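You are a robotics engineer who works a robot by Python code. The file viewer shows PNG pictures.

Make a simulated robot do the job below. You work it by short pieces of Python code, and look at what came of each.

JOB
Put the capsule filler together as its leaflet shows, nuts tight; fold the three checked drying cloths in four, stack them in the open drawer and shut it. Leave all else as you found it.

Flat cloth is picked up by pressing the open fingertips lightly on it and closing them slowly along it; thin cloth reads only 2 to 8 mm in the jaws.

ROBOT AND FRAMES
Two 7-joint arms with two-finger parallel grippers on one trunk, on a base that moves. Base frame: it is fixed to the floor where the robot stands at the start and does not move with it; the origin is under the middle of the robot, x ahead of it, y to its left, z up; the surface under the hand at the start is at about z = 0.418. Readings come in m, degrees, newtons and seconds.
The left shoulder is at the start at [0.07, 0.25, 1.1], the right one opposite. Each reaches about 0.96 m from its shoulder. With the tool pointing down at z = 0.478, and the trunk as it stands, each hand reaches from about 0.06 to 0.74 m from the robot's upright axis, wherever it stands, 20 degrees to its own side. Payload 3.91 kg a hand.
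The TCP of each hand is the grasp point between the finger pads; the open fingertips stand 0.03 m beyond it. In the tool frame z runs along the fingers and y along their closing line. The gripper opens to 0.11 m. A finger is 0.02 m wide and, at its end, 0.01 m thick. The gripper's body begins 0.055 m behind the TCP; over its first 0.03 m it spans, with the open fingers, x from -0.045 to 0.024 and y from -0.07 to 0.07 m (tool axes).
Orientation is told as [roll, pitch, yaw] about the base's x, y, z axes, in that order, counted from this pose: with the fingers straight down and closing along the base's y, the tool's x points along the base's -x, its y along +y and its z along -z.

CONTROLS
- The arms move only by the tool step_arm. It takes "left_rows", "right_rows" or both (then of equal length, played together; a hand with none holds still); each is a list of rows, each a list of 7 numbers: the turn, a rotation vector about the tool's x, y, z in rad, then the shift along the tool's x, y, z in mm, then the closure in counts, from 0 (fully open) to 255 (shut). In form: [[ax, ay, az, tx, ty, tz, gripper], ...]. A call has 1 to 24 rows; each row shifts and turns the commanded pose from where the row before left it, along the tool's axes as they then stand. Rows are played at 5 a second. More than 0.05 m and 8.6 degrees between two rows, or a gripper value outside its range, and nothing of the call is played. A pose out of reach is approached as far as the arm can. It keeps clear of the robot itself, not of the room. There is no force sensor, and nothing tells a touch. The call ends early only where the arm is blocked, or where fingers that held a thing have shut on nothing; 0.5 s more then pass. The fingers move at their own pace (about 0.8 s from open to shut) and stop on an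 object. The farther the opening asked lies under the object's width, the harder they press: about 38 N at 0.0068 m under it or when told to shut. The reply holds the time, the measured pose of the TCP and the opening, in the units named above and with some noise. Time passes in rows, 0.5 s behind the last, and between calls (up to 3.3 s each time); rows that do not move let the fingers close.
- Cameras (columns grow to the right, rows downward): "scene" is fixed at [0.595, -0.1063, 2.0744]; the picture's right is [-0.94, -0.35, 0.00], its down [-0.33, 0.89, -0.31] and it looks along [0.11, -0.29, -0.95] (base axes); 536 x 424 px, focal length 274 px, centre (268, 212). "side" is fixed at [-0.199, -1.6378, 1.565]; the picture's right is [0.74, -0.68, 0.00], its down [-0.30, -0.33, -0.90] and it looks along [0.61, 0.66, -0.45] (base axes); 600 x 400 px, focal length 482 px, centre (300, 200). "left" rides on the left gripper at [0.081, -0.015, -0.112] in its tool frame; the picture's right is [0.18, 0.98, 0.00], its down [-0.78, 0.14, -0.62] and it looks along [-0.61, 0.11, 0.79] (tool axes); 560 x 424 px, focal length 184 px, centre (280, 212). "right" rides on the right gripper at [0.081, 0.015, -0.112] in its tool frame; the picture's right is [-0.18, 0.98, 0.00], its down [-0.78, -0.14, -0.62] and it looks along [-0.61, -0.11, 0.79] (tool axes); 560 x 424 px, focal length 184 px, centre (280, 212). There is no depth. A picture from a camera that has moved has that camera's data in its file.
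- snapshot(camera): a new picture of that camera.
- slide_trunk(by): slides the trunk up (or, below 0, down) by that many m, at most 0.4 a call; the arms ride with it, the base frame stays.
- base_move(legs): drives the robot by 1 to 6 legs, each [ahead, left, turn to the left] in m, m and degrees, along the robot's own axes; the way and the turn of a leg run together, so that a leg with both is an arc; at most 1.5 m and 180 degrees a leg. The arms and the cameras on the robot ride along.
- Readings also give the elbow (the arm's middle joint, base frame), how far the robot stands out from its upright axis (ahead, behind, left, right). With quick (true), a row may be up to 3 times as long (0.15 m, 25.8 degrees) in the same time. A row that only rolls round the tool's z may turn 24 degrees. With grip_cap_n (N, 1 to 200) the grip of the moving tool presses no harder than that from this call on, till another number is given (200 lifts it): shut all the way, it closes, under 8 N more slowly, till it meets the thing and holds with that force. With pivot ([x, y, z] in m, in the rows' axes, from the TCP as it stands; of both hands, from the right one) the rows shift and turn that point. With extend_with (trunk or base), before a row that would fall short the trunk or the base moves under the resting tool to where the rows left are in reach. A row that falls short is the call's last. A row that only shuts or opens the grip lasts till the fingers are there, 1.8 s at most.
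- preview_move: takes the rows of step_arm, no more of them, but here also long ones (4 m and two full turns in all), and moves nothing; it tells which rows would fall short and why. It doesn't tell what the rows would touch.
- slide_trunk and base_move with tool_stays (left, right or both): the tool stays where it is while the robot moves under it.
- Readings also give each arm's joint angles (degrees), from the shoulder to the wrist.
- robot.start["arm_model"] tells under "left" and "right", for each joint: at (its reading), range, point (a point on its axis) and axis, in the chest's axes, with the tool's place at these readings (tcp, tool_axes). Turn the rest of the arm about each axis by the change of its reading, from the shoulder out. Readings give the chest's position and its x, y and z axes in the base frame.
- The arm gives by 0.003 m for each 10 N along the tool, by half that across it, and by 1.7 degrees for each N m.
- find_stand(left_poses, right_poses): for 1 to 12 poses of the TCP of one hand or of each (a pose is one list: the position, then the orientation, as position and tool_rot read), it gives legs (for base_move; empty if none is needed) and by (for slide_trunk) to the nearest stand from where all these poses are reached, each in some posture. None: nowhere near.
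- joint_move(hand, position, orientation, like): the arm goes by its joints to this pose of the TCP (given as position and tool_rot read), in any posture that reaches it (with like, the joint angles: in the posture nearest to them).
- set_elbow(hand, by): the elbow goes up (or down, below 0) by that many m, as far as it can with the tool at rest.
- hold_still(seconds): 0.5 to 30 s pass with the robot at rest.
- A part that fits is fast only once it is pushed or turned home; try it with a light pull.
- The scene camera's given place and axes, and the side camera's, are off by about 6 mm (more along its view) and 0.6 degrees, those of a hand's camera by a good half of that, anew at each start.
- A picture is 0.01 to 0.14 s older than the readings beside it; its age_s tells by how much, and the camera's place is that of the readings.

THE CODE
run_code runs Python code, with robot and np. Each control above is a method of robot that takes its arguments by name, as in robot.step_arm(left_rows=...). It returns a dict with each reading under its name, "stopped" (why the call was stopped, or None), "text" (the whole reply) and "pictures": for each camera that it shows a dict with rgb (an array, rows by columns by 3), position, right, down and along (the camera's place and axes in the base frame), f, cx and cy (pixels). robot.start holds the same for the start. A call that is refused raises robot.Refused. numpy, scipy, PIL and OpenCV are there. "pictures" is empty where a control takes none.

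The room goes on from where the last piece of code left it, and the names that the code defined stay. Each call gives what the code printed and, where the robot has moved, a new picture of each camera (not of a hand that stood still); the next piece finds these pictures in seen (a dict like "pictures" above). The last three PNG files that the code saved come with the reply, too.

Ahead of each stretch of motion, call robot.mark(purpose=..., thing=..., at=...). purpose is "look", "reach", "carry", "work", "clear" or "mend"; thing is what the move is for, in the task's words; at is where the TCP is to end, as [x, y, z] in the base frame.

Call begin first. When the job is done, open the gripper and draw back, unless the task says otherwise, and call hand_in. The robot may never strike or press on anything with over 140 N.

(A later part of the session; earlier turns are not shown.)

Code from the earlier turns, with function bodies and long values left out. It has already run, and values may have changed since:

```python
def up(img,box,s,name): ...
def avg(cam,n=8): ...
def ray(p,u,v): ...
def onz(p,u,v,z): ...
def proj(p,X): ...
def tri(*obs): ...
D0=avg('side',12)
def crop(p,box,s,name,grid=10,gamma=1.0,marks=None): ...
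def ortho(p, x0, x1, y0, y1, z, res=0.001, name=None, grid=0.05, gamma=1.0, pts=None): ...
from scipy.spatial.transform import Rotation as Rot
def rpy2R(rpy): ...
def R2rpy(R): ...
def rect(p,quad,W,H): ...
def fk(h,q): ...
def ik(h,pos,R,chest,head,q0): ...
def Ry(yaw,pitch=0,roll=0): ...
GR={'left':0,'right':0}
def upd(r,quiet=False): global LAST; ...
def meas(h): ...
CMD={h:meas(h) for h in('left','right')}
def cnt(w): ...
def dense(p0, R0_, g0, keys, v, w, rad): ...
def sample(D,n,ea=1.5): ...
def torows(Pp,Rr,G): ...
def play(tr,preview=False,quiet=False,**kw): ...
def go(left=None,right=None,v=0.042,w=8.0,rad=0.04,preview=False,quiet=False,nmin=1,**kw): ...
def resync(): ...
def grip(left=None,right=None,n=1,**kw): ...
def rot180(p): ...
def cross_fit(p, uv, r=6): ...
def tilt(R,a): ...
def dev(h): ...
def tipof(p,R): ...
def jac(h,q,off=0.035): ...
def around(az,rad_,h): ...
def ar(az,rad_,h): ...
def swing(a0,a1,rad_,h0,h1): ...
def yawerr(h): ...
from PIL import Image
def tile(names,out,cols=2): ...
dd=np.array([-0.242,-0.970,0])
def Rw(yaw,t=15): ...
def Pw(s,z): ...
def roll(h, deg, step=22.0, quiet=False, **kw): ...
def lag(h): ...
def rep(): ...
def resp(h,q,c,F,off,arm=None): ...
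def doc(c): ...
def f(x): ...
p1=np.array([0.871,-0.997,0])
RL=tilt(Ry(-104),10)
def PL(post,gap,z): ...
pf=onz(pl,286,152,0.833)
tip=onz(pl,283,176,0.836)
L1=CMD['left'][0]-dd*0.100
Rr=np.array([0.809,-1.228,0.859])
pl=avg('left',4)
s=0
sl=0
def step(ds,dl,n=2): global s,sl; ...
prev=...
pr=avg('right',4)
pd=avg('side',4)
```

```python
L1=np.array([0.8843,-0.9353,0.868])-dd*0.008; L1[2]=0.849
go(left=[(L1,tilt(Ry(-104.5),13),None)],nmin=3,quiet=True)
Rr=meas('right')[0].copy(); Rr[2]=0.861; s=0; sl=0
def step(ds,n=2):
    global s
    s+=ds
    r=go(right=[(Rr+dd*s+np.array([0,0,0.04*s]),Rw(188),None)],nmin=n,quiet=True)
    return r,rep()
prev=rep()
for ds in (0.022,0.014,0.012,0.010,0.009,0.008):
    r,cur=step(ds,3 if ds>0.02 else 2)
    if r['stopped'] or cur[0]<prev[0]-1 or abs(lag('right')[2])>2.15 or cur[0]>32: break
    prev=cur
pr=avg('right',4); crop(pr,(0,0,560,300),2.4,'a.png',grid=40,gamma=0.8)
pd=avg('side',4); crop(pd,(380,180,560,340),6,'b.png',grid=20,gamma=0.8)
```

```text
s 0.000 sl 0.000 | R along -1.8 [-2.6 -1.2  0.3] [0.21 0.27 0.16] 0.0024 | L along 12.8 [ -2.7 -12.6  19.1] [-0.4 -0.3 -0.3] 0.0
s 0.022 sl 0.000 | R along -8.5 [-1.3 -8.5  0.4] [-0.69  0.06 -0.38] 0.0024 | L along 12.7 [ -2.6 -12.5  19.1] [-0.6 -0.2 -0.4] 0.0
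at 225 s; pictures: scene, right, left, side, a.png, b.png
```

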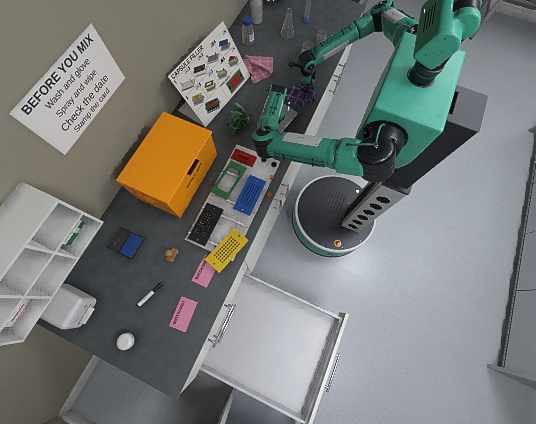

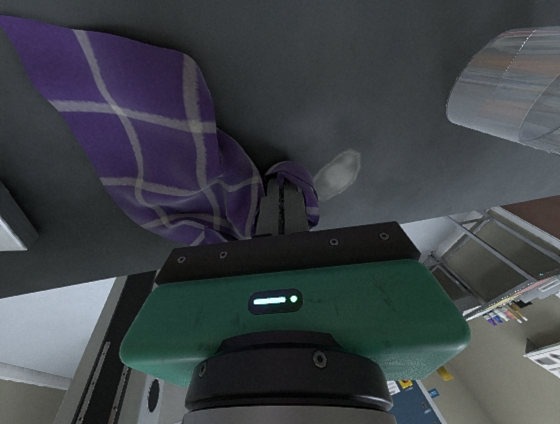

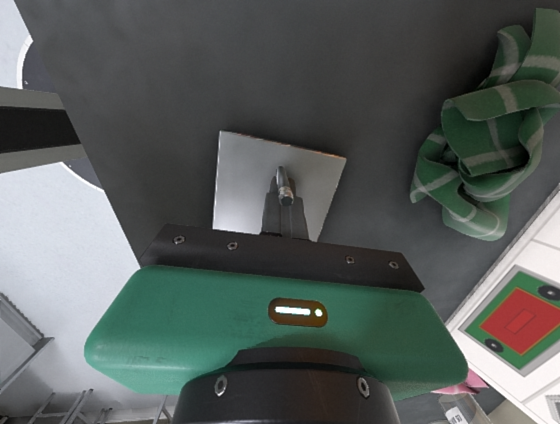

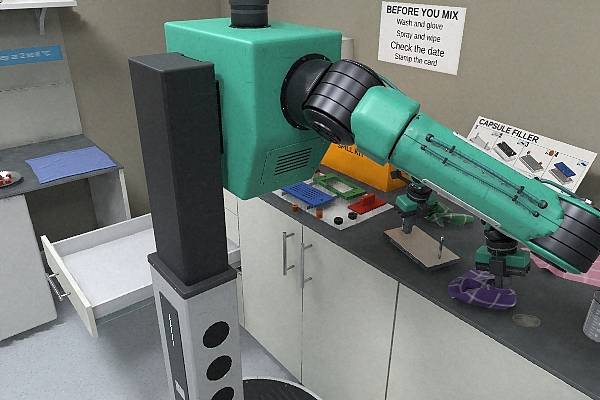

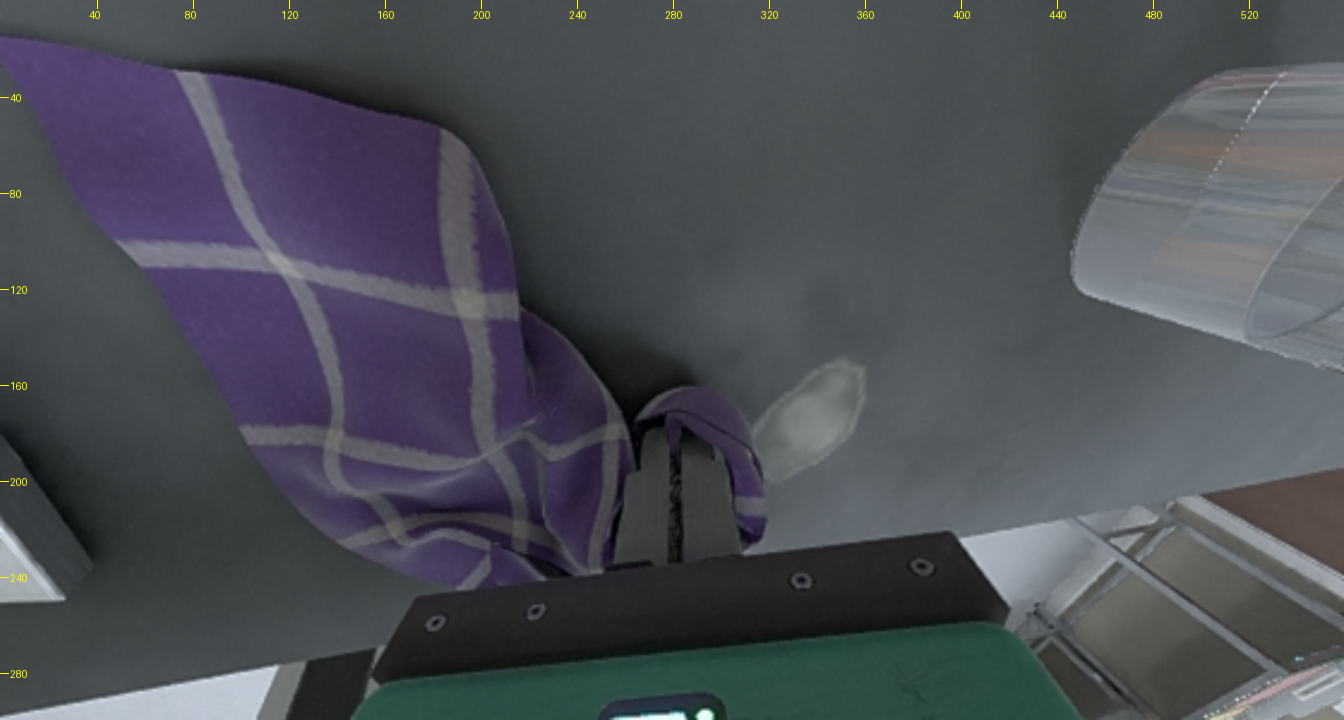

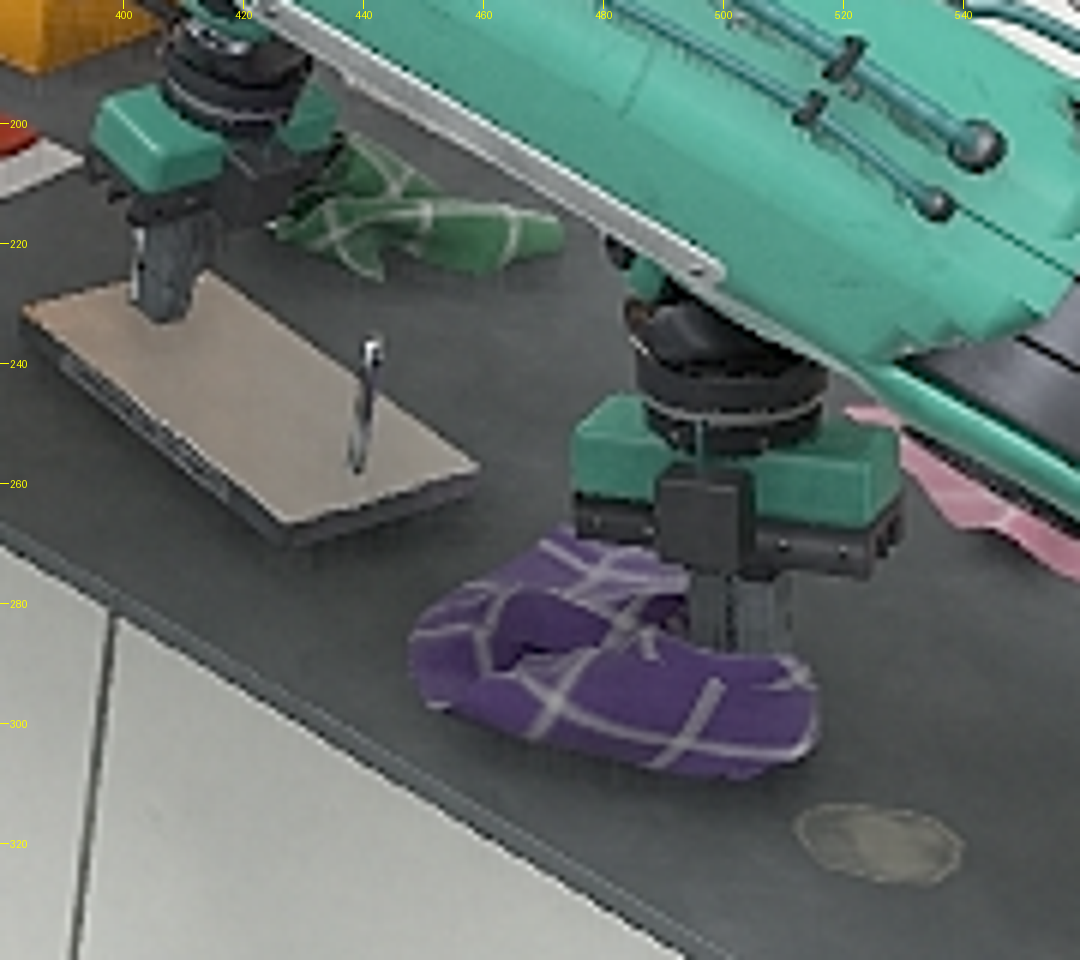

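```python
robot.mark(purpose='mend',thing='filler base (ease off)',at=[0.884,-0.936,0.873])
go(left=[(L1+dd*0.012+np.array([0,0,0.025]),None,None)],nmin=2)
resync(); print(CMD['left'][0],CMD['right'][0])
pl=avg('left',4); crop(pl,(180,100,380,250),6,'a.png',grid=10,gamma=0.8)
pr=avg('right',4); ortho(pr,0.68,1.02,-1.42,-1.04,0.825,0.0005,'b.png',gamma=0.8)
crop(D0,(460,110,600,250),8,'c.png',grid=None)
```

```text
t 226.7 stopped None
  left [0.8856, -0.9362, 0.8714] [0.0, 15.2, -104.3] 0.0 [67.4, 0.1, -104.7, 71.2, 66.1, -83.6, -21.7]
  right [0.7961, -1.2819, 0.8624] [14.6, -5.7, -172.3] 0.0024 [44.7, 58.7, -77.7, 100.9, 52.0, -81.4, -144.7]
  err left [ 2.3  3.  -2.6] [ 2.13 -0.55  0.2 ] rows 3
[ 0.8856 -0.9362  0.8714] [ 0.7961 -1.2819  0.8624]
at 227 s; pictures: scene, left, side, a.png, b.png, c.png
```

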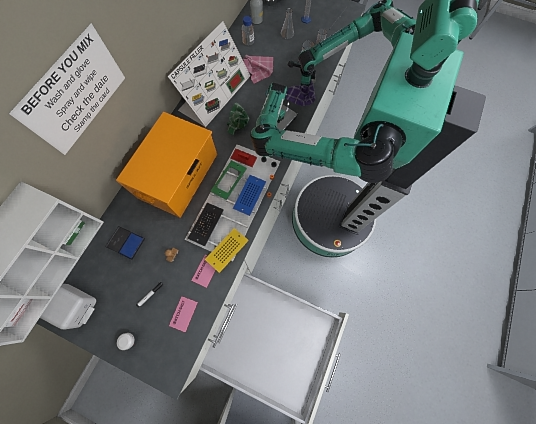

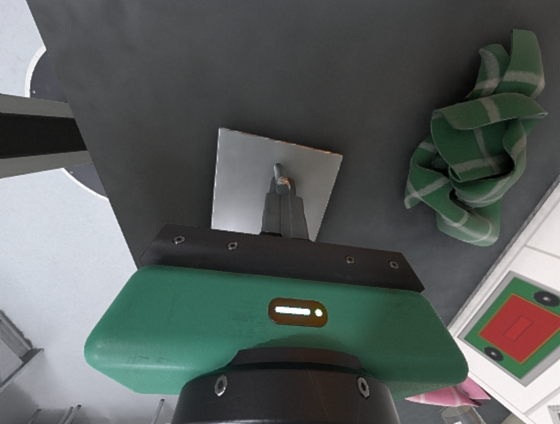

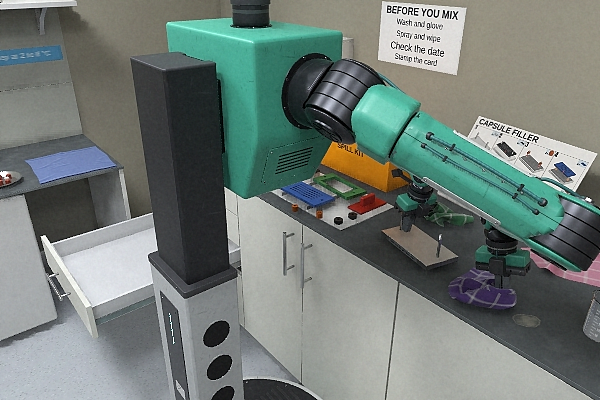

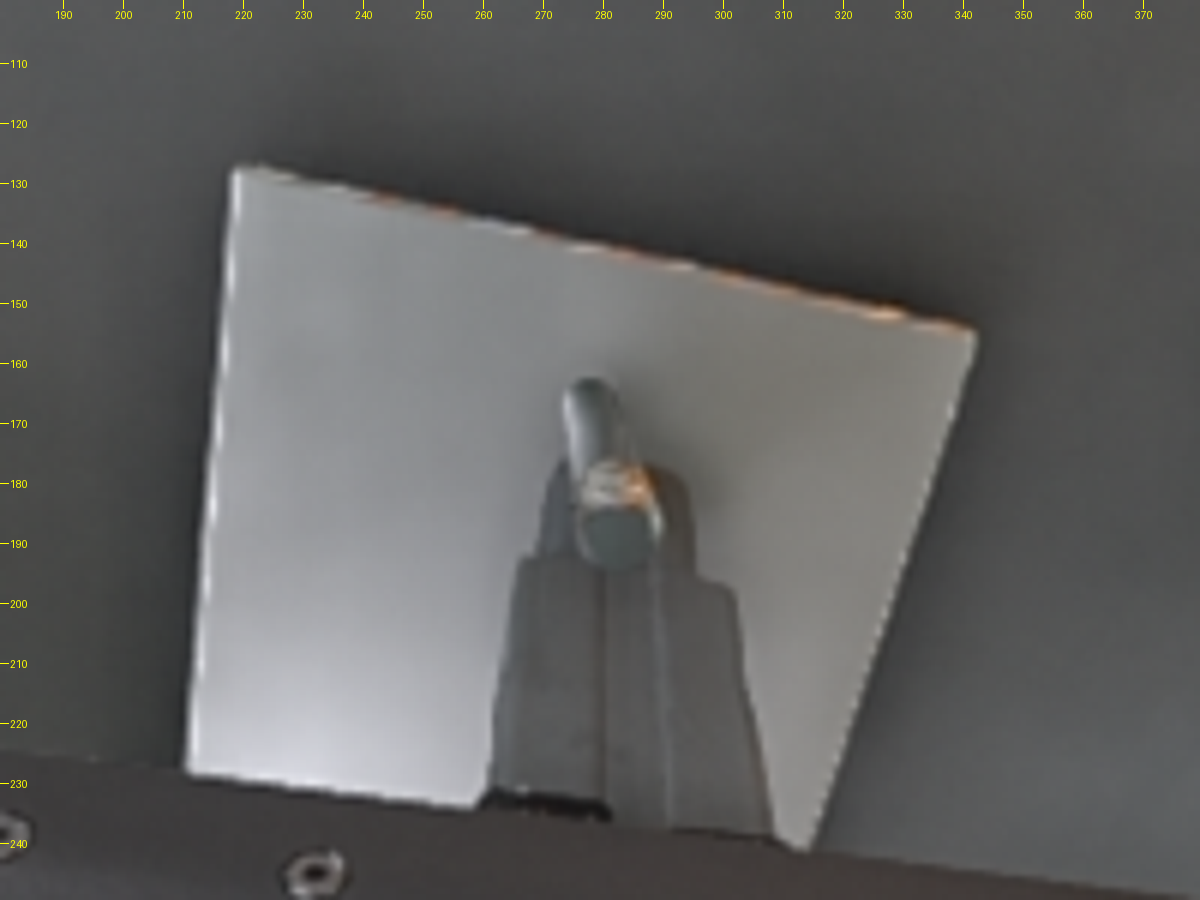

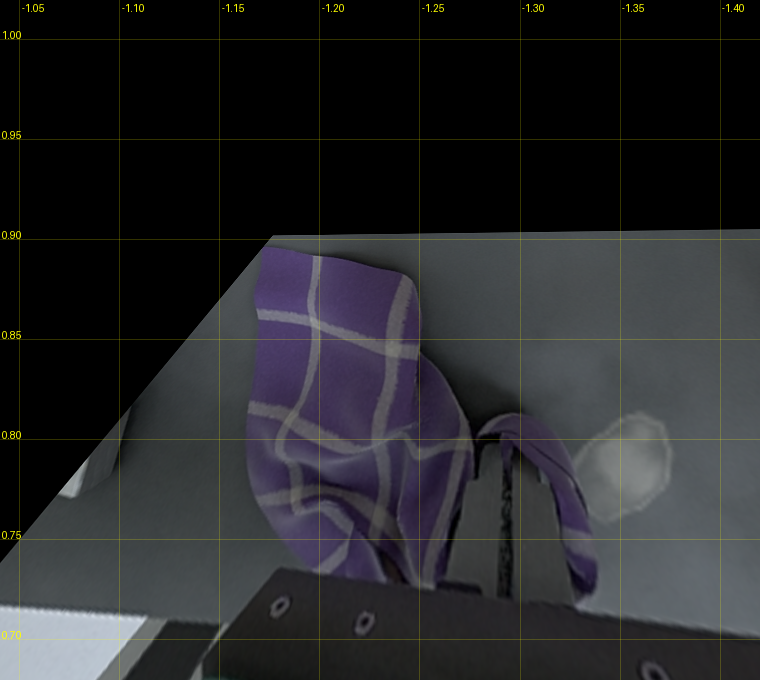

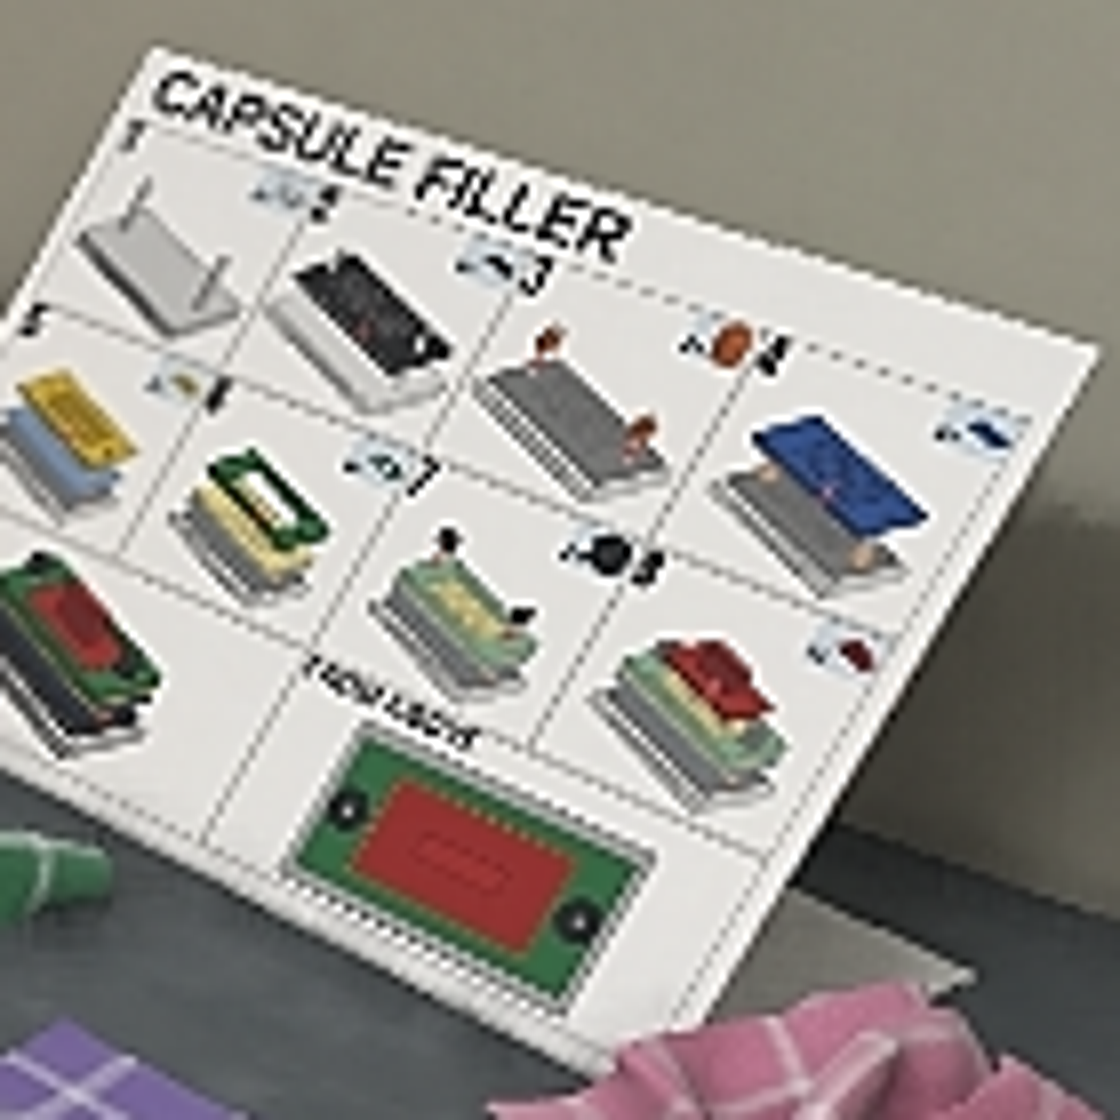

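```python
robot.mark(purpose='mend',thing='filler base (slide to its place), purple cloth (unwind)',at=[0.886,-0.862,0.872])
Lk=[((0.8815,-0.932,0.872),tilt(Ry(-104),12),None,0.015),((0.886,-0.862,0.872),tilt(Ry(-100),12),None,0.015)]
D=dense(*CMD['left'],GR['left'],Lk,0.015,8,0.01); tr=sample(D,9); lr=torows(*tr)
a=np.radians(198)/9; rr=[[0,0,float(a),0,0,0,255.0]]*9
r=robot.step_arm(left_rows=lr,right_rows=rr); upd(r)
CMD['left']=(tr[0][-1],tr[1][-1]); CMD['right']=(CMD['right'][0],CMD['right'][1]@Rot.from_rotvec([0,0,a*9]).as_matrix())
print(dev('left'),dev('right'))
pr=avg('right',3); crop(pr,(0,0,560,300),2.4,'a.png',grid=40,gamma=0.8)
pd=avg('side',4); crop(pd,(370,180,550,340),6,'b.png',grid=20,gamma=0.8)
```

```text
t 229.8 stopped None
  left [0.8844, -0.865, 0.872] [0.1, 11.4, -100.4] 0.0 [67.8, 11.9, -103.9, 82.3, 65.5, -80.4, -18.6]
  right [0.7943, -1.2827, 0.8628] [-15.6, 1.1, -9.5] 0.0024 [20.5, 51.0, -43.3, 101.1, 39.6, -93.7, 41.1]
[-1.6 -3.   0. ] [-1.8 -0.8  0.4]
at 230 s; pictures: scene, right, left, side, a.png, b.png
```

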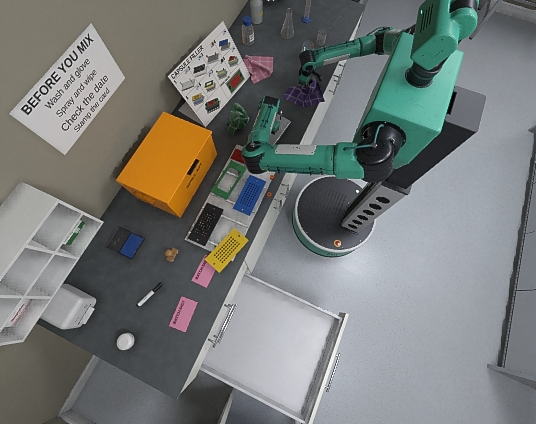

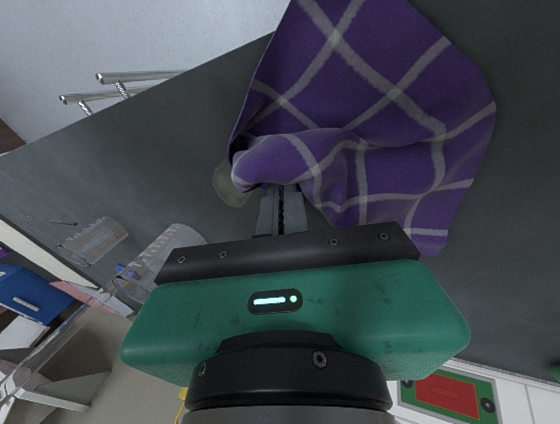

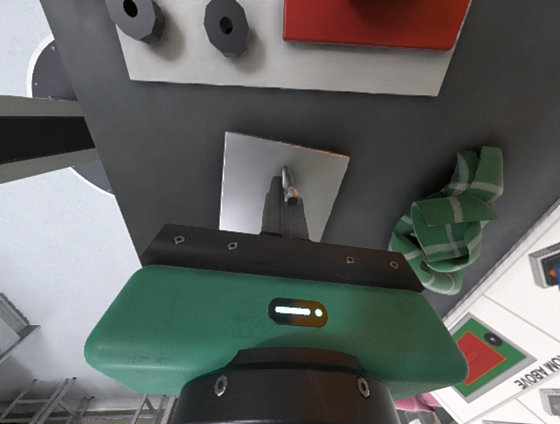

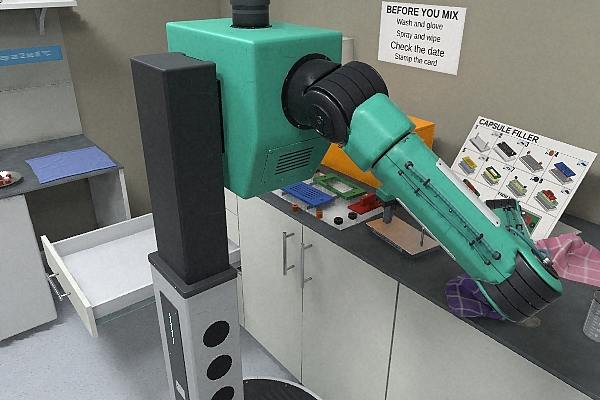

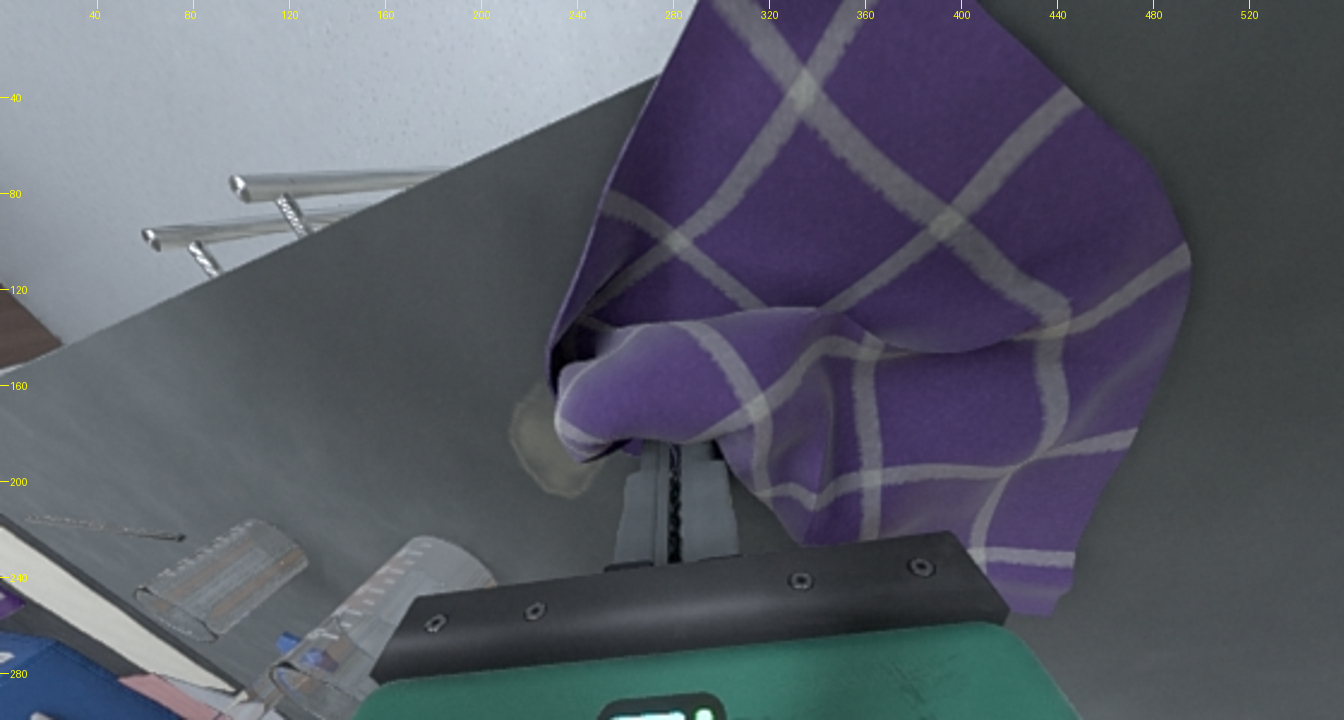

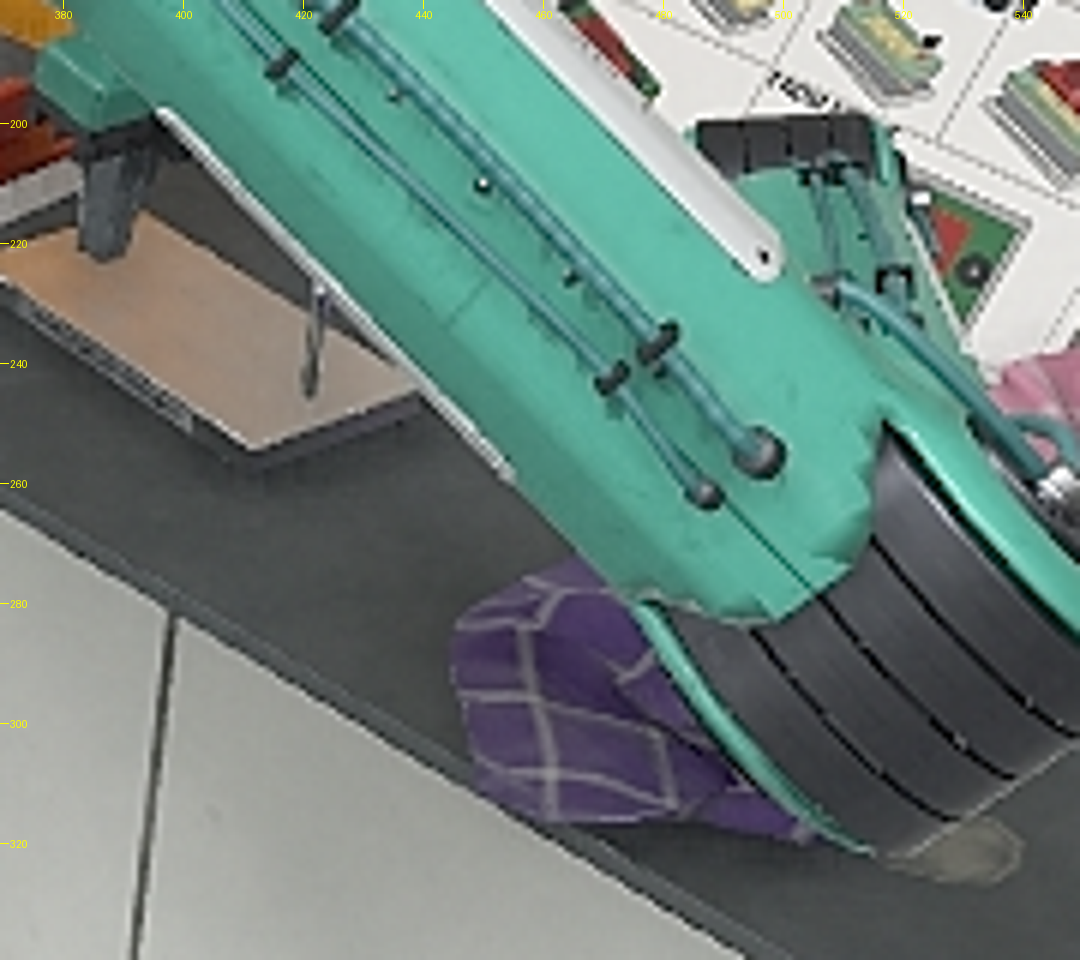

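```python
pl=avg('left',3)
c1=onz(pl,226,131,0.833); c2=onz(pl,350,156,0.833); e=(c2-c1)/np.linalg.norm(c2-c1); a=np.array([e[1],-e[0],0]); p1=(c1+c2)/2+a*0.026
byaw=np.degrees(np.arctan2(a[1],a[0])); bc=p1+a*0.084; print('post1',p1,'yaw',byaw,'centre',bc)
robot.mark(purpose='clear',thing='purple drying cloth (lay the corner down)',at=[0.80,-1.35,0.875])
go(right=[((0.80,-1.31,0.90),Ry(-22),None,0.03),((0.80,-1.352,0.875),Ry(-35),None,0.03)],
   left=[((0.882,-0.875,0.885),None,None,0.02),((0.88,-0.885,0.95),tilt(Ry(byaw),4),None),((bc[0],bc[1]+0.02,0.99),Ry(byaw),0)],quiet=True)
grip(right=cnt(0.04))
go(right=[((0.805,-1.345,0.93),None,None),((0.86,-1.22,0.99),Ry(-15),None)])
pl=avg('left',8); BP=pl; crop(pl,(180,20,400,250),5,'a.png',grid=10,gamma=0.8)
pr=avg('right',4); crop(pr,(0,0,560,300),2.4,'b.png',grid=40,gamma=0.8)
```

```text
post1 [ 0.8903 -0.8503  0.833 ] yaw -101.24404064389452 centre [ 0.8739 -0.9326  0.833 ]
t 232.0 stopped None
  left [0.8738, -0.9115, 0.9897] [0.0, -0.2, -101.5] 0.1095 [73.6, 14.3, -94.7, 92.6, 73.4, -82.0, -17.4]
  right [0.7983, -1.3528, 0.8748] [0.0, 0.0, -34.9] 0.0405 [11.9, 57.1, -27.8, 95.5, 56.2, -81.3, 50.6]
t 233.9 stopped None
  left [0.8736, -0.912, 0.9897] [0.0, -0.1, -101.5] 0.1095 [73.6, 14.1, -94.7, 92.6, 73.4, -82.1, -17.3]
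  right [0.8579, -1.2207, 0.9903] [0.1, 0.3, -15.0] 0.0405 [30.8, 47.5, -35.2, 105.1, 56.2, -101.7, 46.6]
  err right [-2.1 -0.7  0.3] [ 0.17  0.26 -0.  ] rows 7
at 234 s; pictures: scene, right, left, side, a.png, b.png
```

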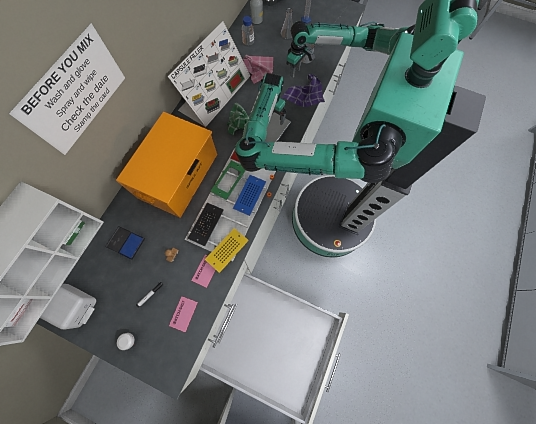

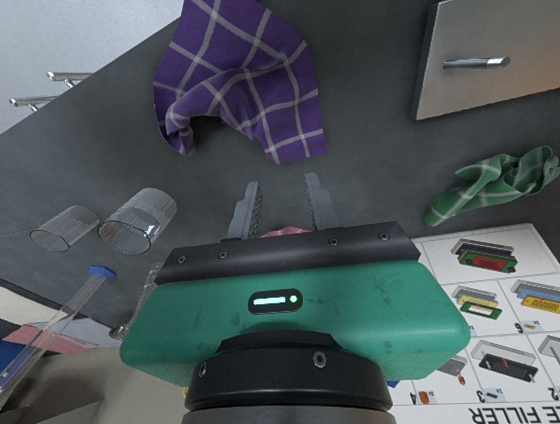

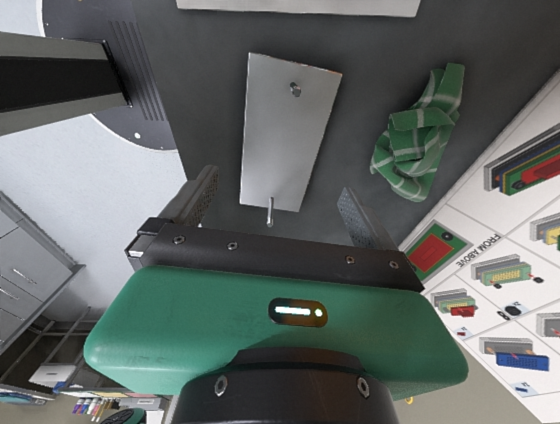

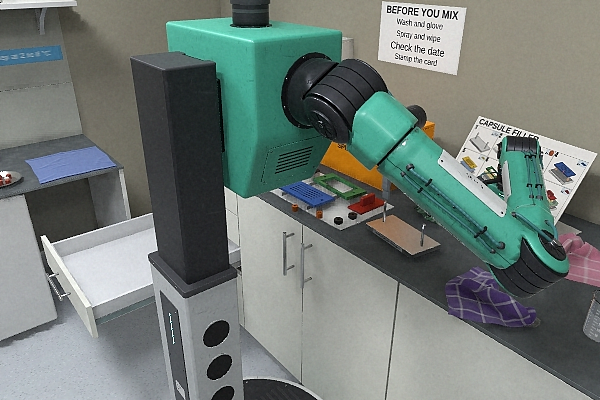

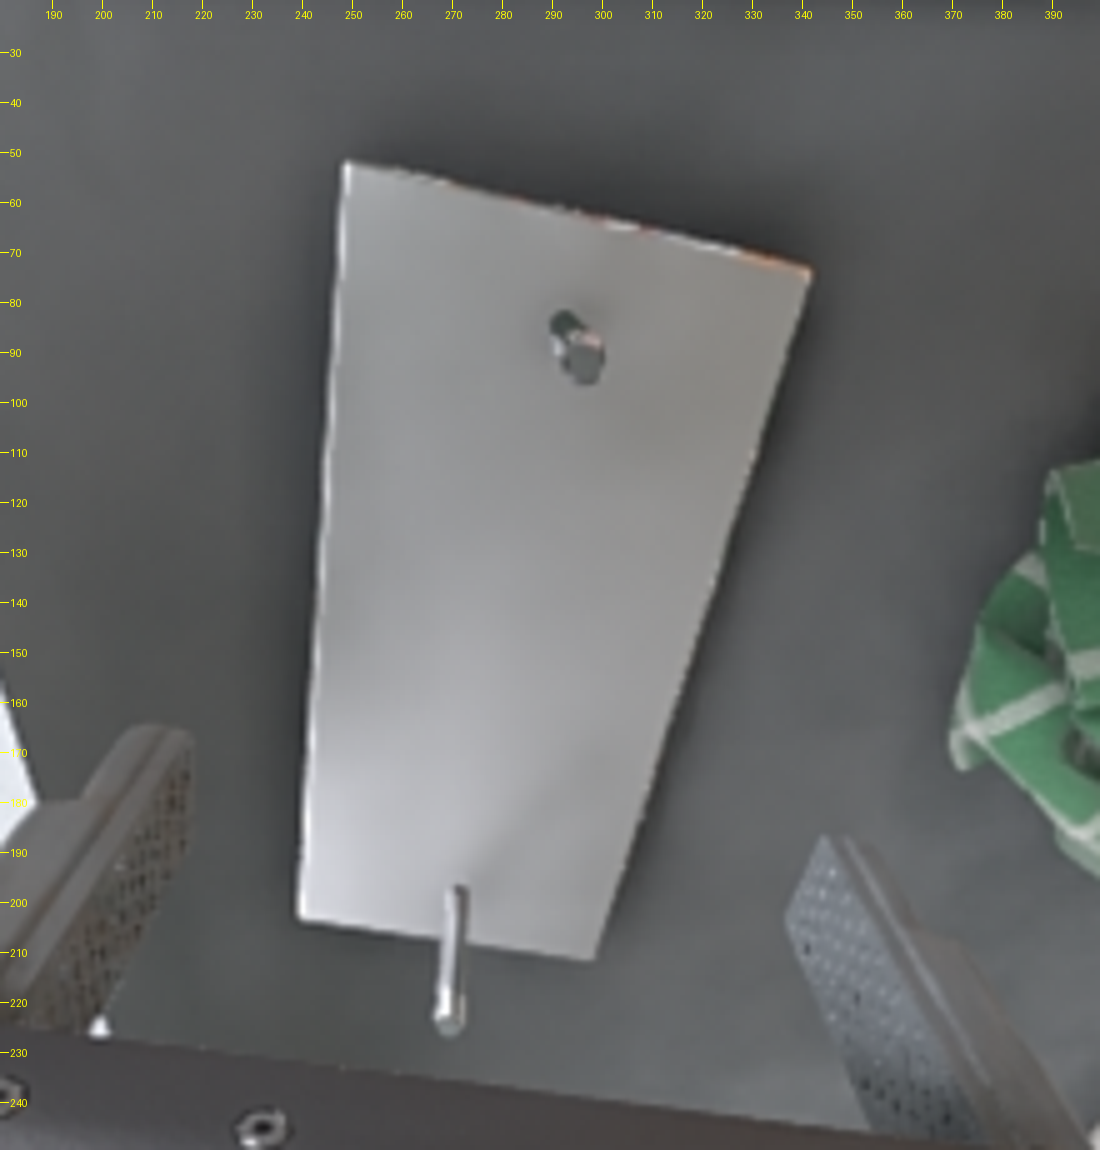

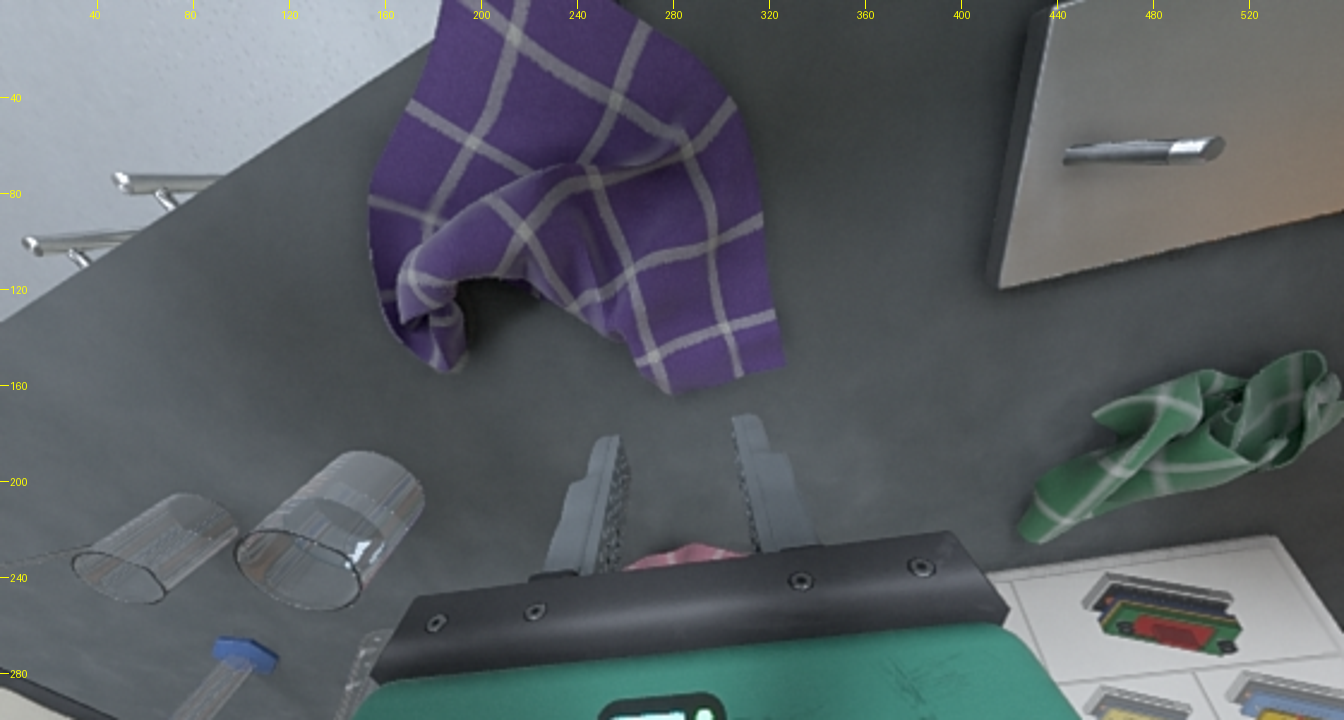

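```python
C=[onz(BP,*q,0.833) for q in ((248.5,51.7),(342,73.5),(298.3,211.5),(238.7,203.2))]
print(np.round(C,4),[np.linalg.norm(C[i]-C[(i+1)%4]).round(4) for i in range(4)],'prev',c1,c2)
crop(BP,(280,72,312,104),24,'/tmp/t1.png',grid=4,gamma=0.8); crop(BP,(254,194,286,230),22,'/tmp/t2.png',grid=4,gamma=0.8); tile(['/tmp/t1.png','/tmp/t2.png'],'a.png')
PR0=avg('right',8); crop(PR0,(435,45,520,80),14,'b.png',grid=5,gamma=0.8)
im=Image.fromarray(np.clip(PR0['rgb'],0,255).astype(np.uint8)).crop((400,215,560,424)).rotate(180).resize((960,1254),Image.BICUBIC); im.save('c.png')
```

```text
[[ 0.8407 -0.8144  0.833 ]
 [ 0.9477 -0.836   0.833 ]
 [ 0.9048 -1.0404  0.833 ]
 [ 0.7968 -1.0192  0.833 ]] [np.float64(0.1092), np.float64(0.2088), np.float64(0.11), np.float64(0.2095)] prev [ 0.8422 -0.8142  0.833 ] [ 0.9485 -0.8353  0.833 ]
at 234 s; pictures: a.png, b.png, c.png
```

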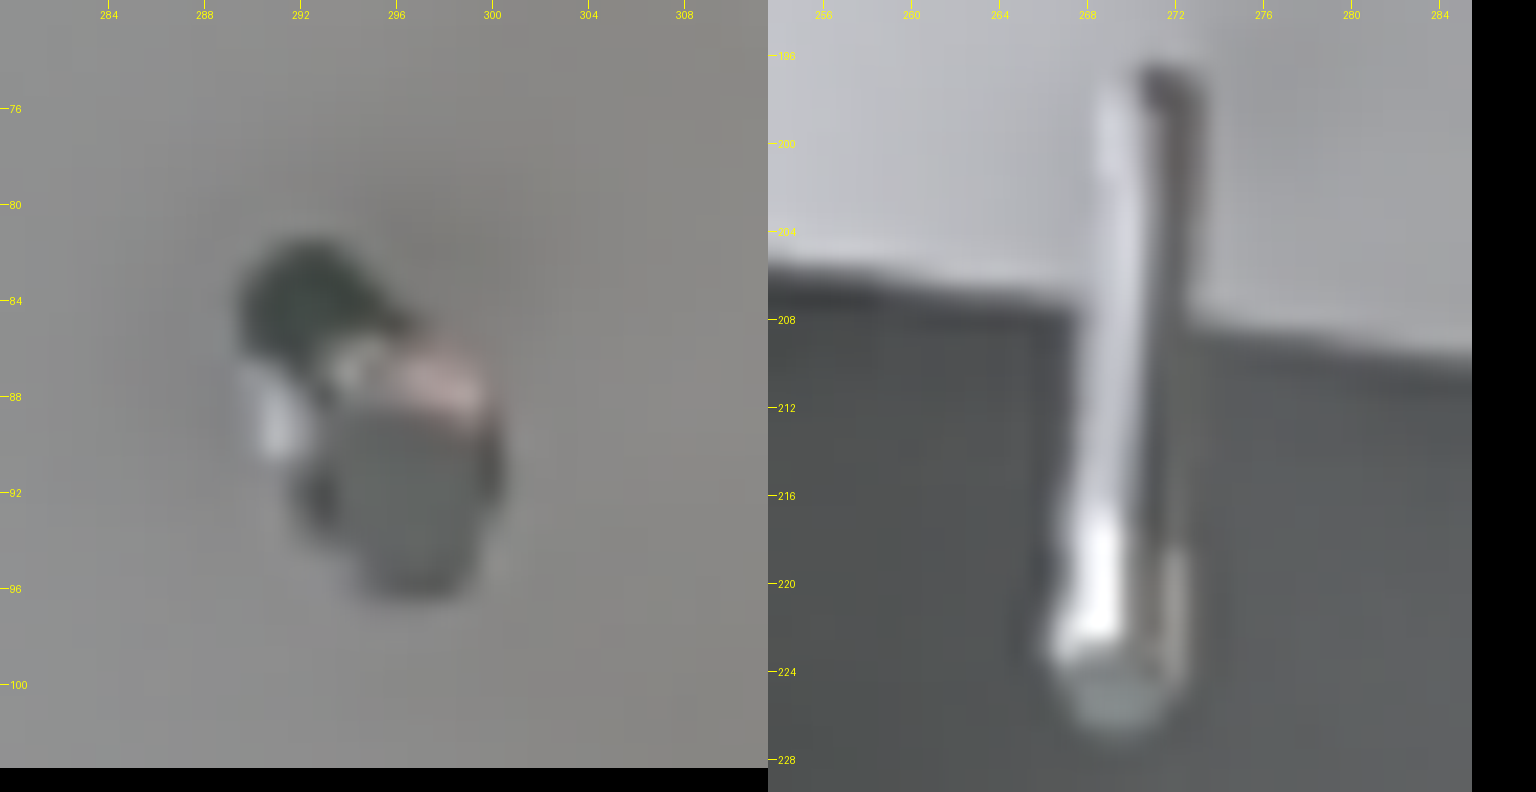

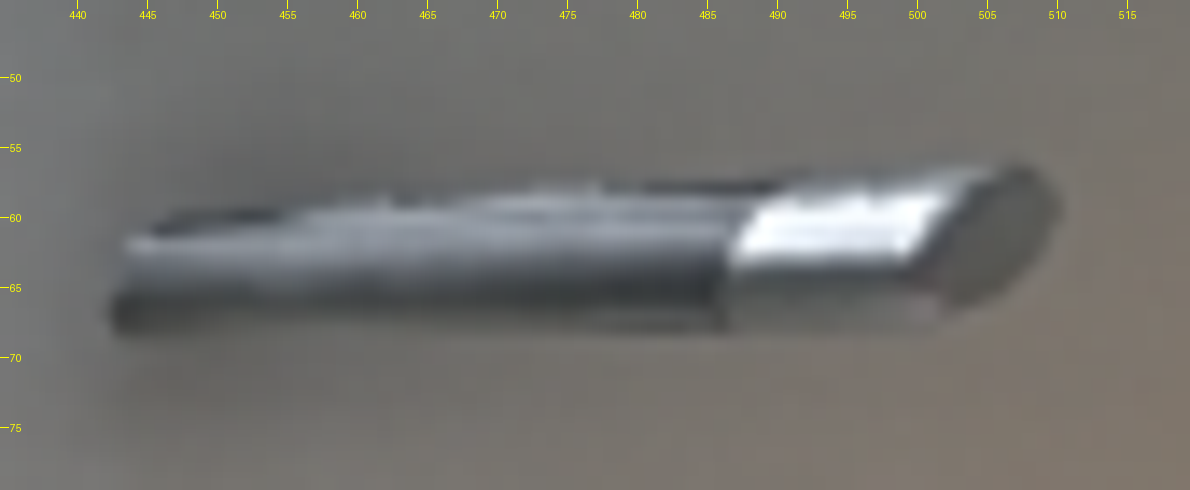

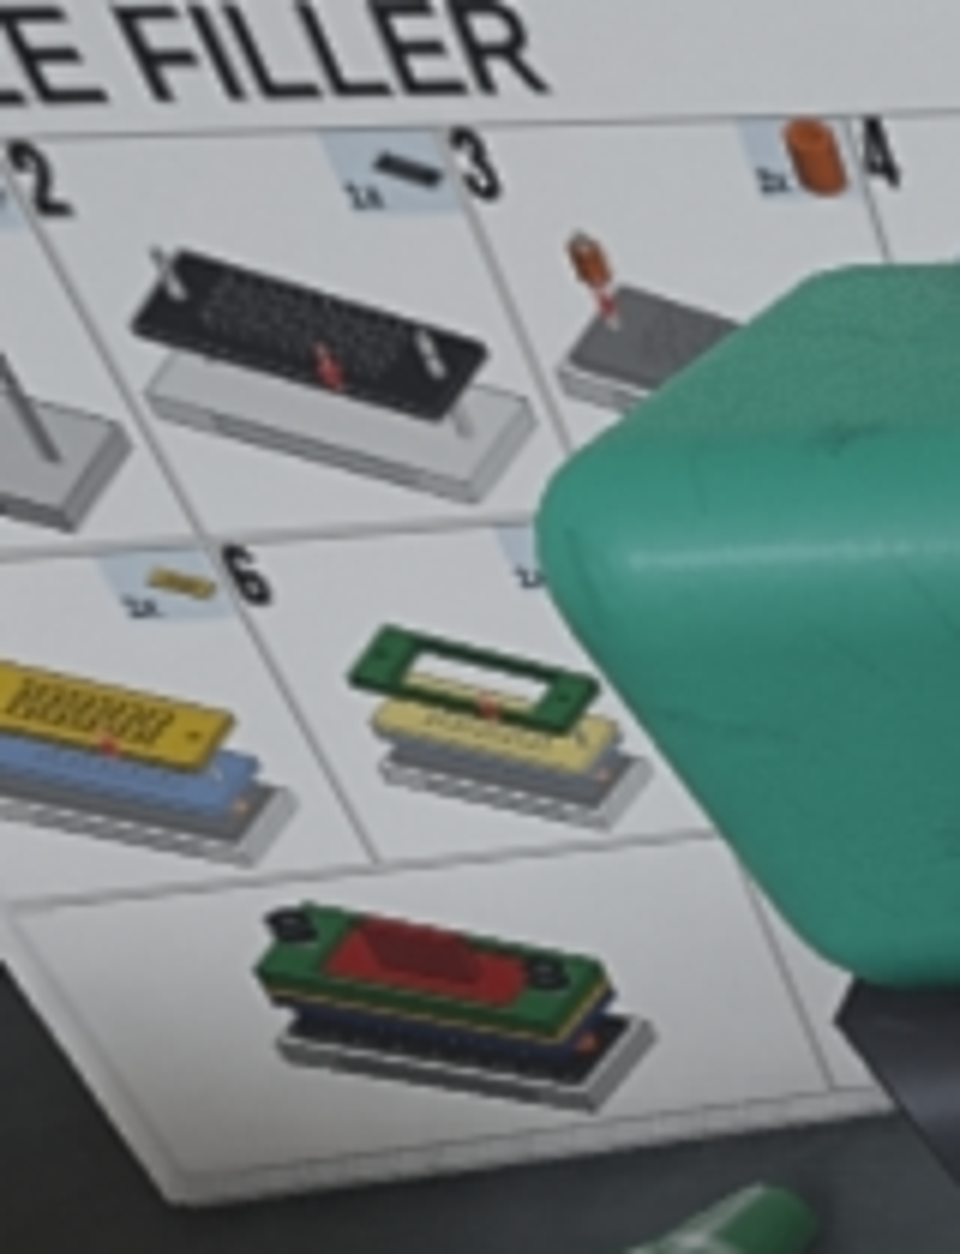

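```python
f1=onz(BP,292.4,84.5,0.833); f2=onz(BP,271.0,198.1,0.833)
print('feet',f1,f2,np.linalg.norm(f1-f2))
for z in (0.899,0.901,0.903,0.905):
    print(z,onz(BP,296.6,92.5,z),onz(BP,269.3,224.8,z),'| R',onz(PR0,505.5,61.3,z))
print('R foot',onz(PR0,445.5,64.3,0.833),'R thread start',[onz(PR0,490,63,z) for z in (0.888,0.890)])
print('centre',np.mean(C,0),np.degrees(np.arctan2(*( (C[2]+C[3]-C[0]-C[1])[[1,0]]))),np.degrees(np.arctan2(*(f2-f1)[[1,0]])))
robot.mark(purpose='reach',thing='black pin plate',at=[0.98,-0.33,0.86])
go(left=[((0.90,-0.75,1.0),None,None),((0.975,-0.335,0.99),Ry(-94),0)],v=0.048)
pl=avg('left',8); K1=pl; crop(pl,(180,20,400,250),5,'a.png',grid=10,gamma=0.6)
```

```text
feet [ 0.8899 -0.8454  0.833 ] [ 0.8555 -1.0094  0.833 ] 0.16759791133194407
0.899 [ 0.8905 -0.8475  0.899 ] [ 0.8555 -1.0129  0.899 ] | R [ 0.8604 -1.0097  0.899 ]
0.901 [ 0.8903 -0.8474  0.901 ] [ 0.8557 -1.0111  0.901 ] | R [ 0.8596 -1.0114  0.901 ]
0.903 [ 0.8902 -0.8472  0.903 ] [ 0.8559 -1.0093  0.903 ] | R [ 0.8589 -1.0132  0.903 ]
0.905 [ 0.8901 -0.847   0.905 ] [ 0.8561 -1.0075  0.905 ] | R [ 0.8581 -1.0149  0.905 ]
R foot [ 0.8593 -1.0135  0.833 ] R thread start [array([ 0.86  , -1.0125,  0.888 ]), array([ 0.8593, -1.0141,  0.89  ])]
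centre [ 0.8725 -0.9275  0.833 ] -101.97919911161374 -101.83352019425298
t 237.7 stopped None
  left [0.9755, -0.3339, 0.9888] [-0.2, -0.2, -93.9] 0.1095 [73.5, 66.1, -91.9, 77.8, 87.1, -71.9, -77.8]
  right [0.858, -1.2193, 0.9909] [0.1, 0.3, -15.0] 0.0405 [30.9, 47.5, -35.1, 105.1, 56.4, -101.8, 46.5]
  err left [ 0.5  1.1 -1.2] [-0.19  0.21  0.1 ] rows 14
at 238 s; pictures: scene, left, side, a.png
```

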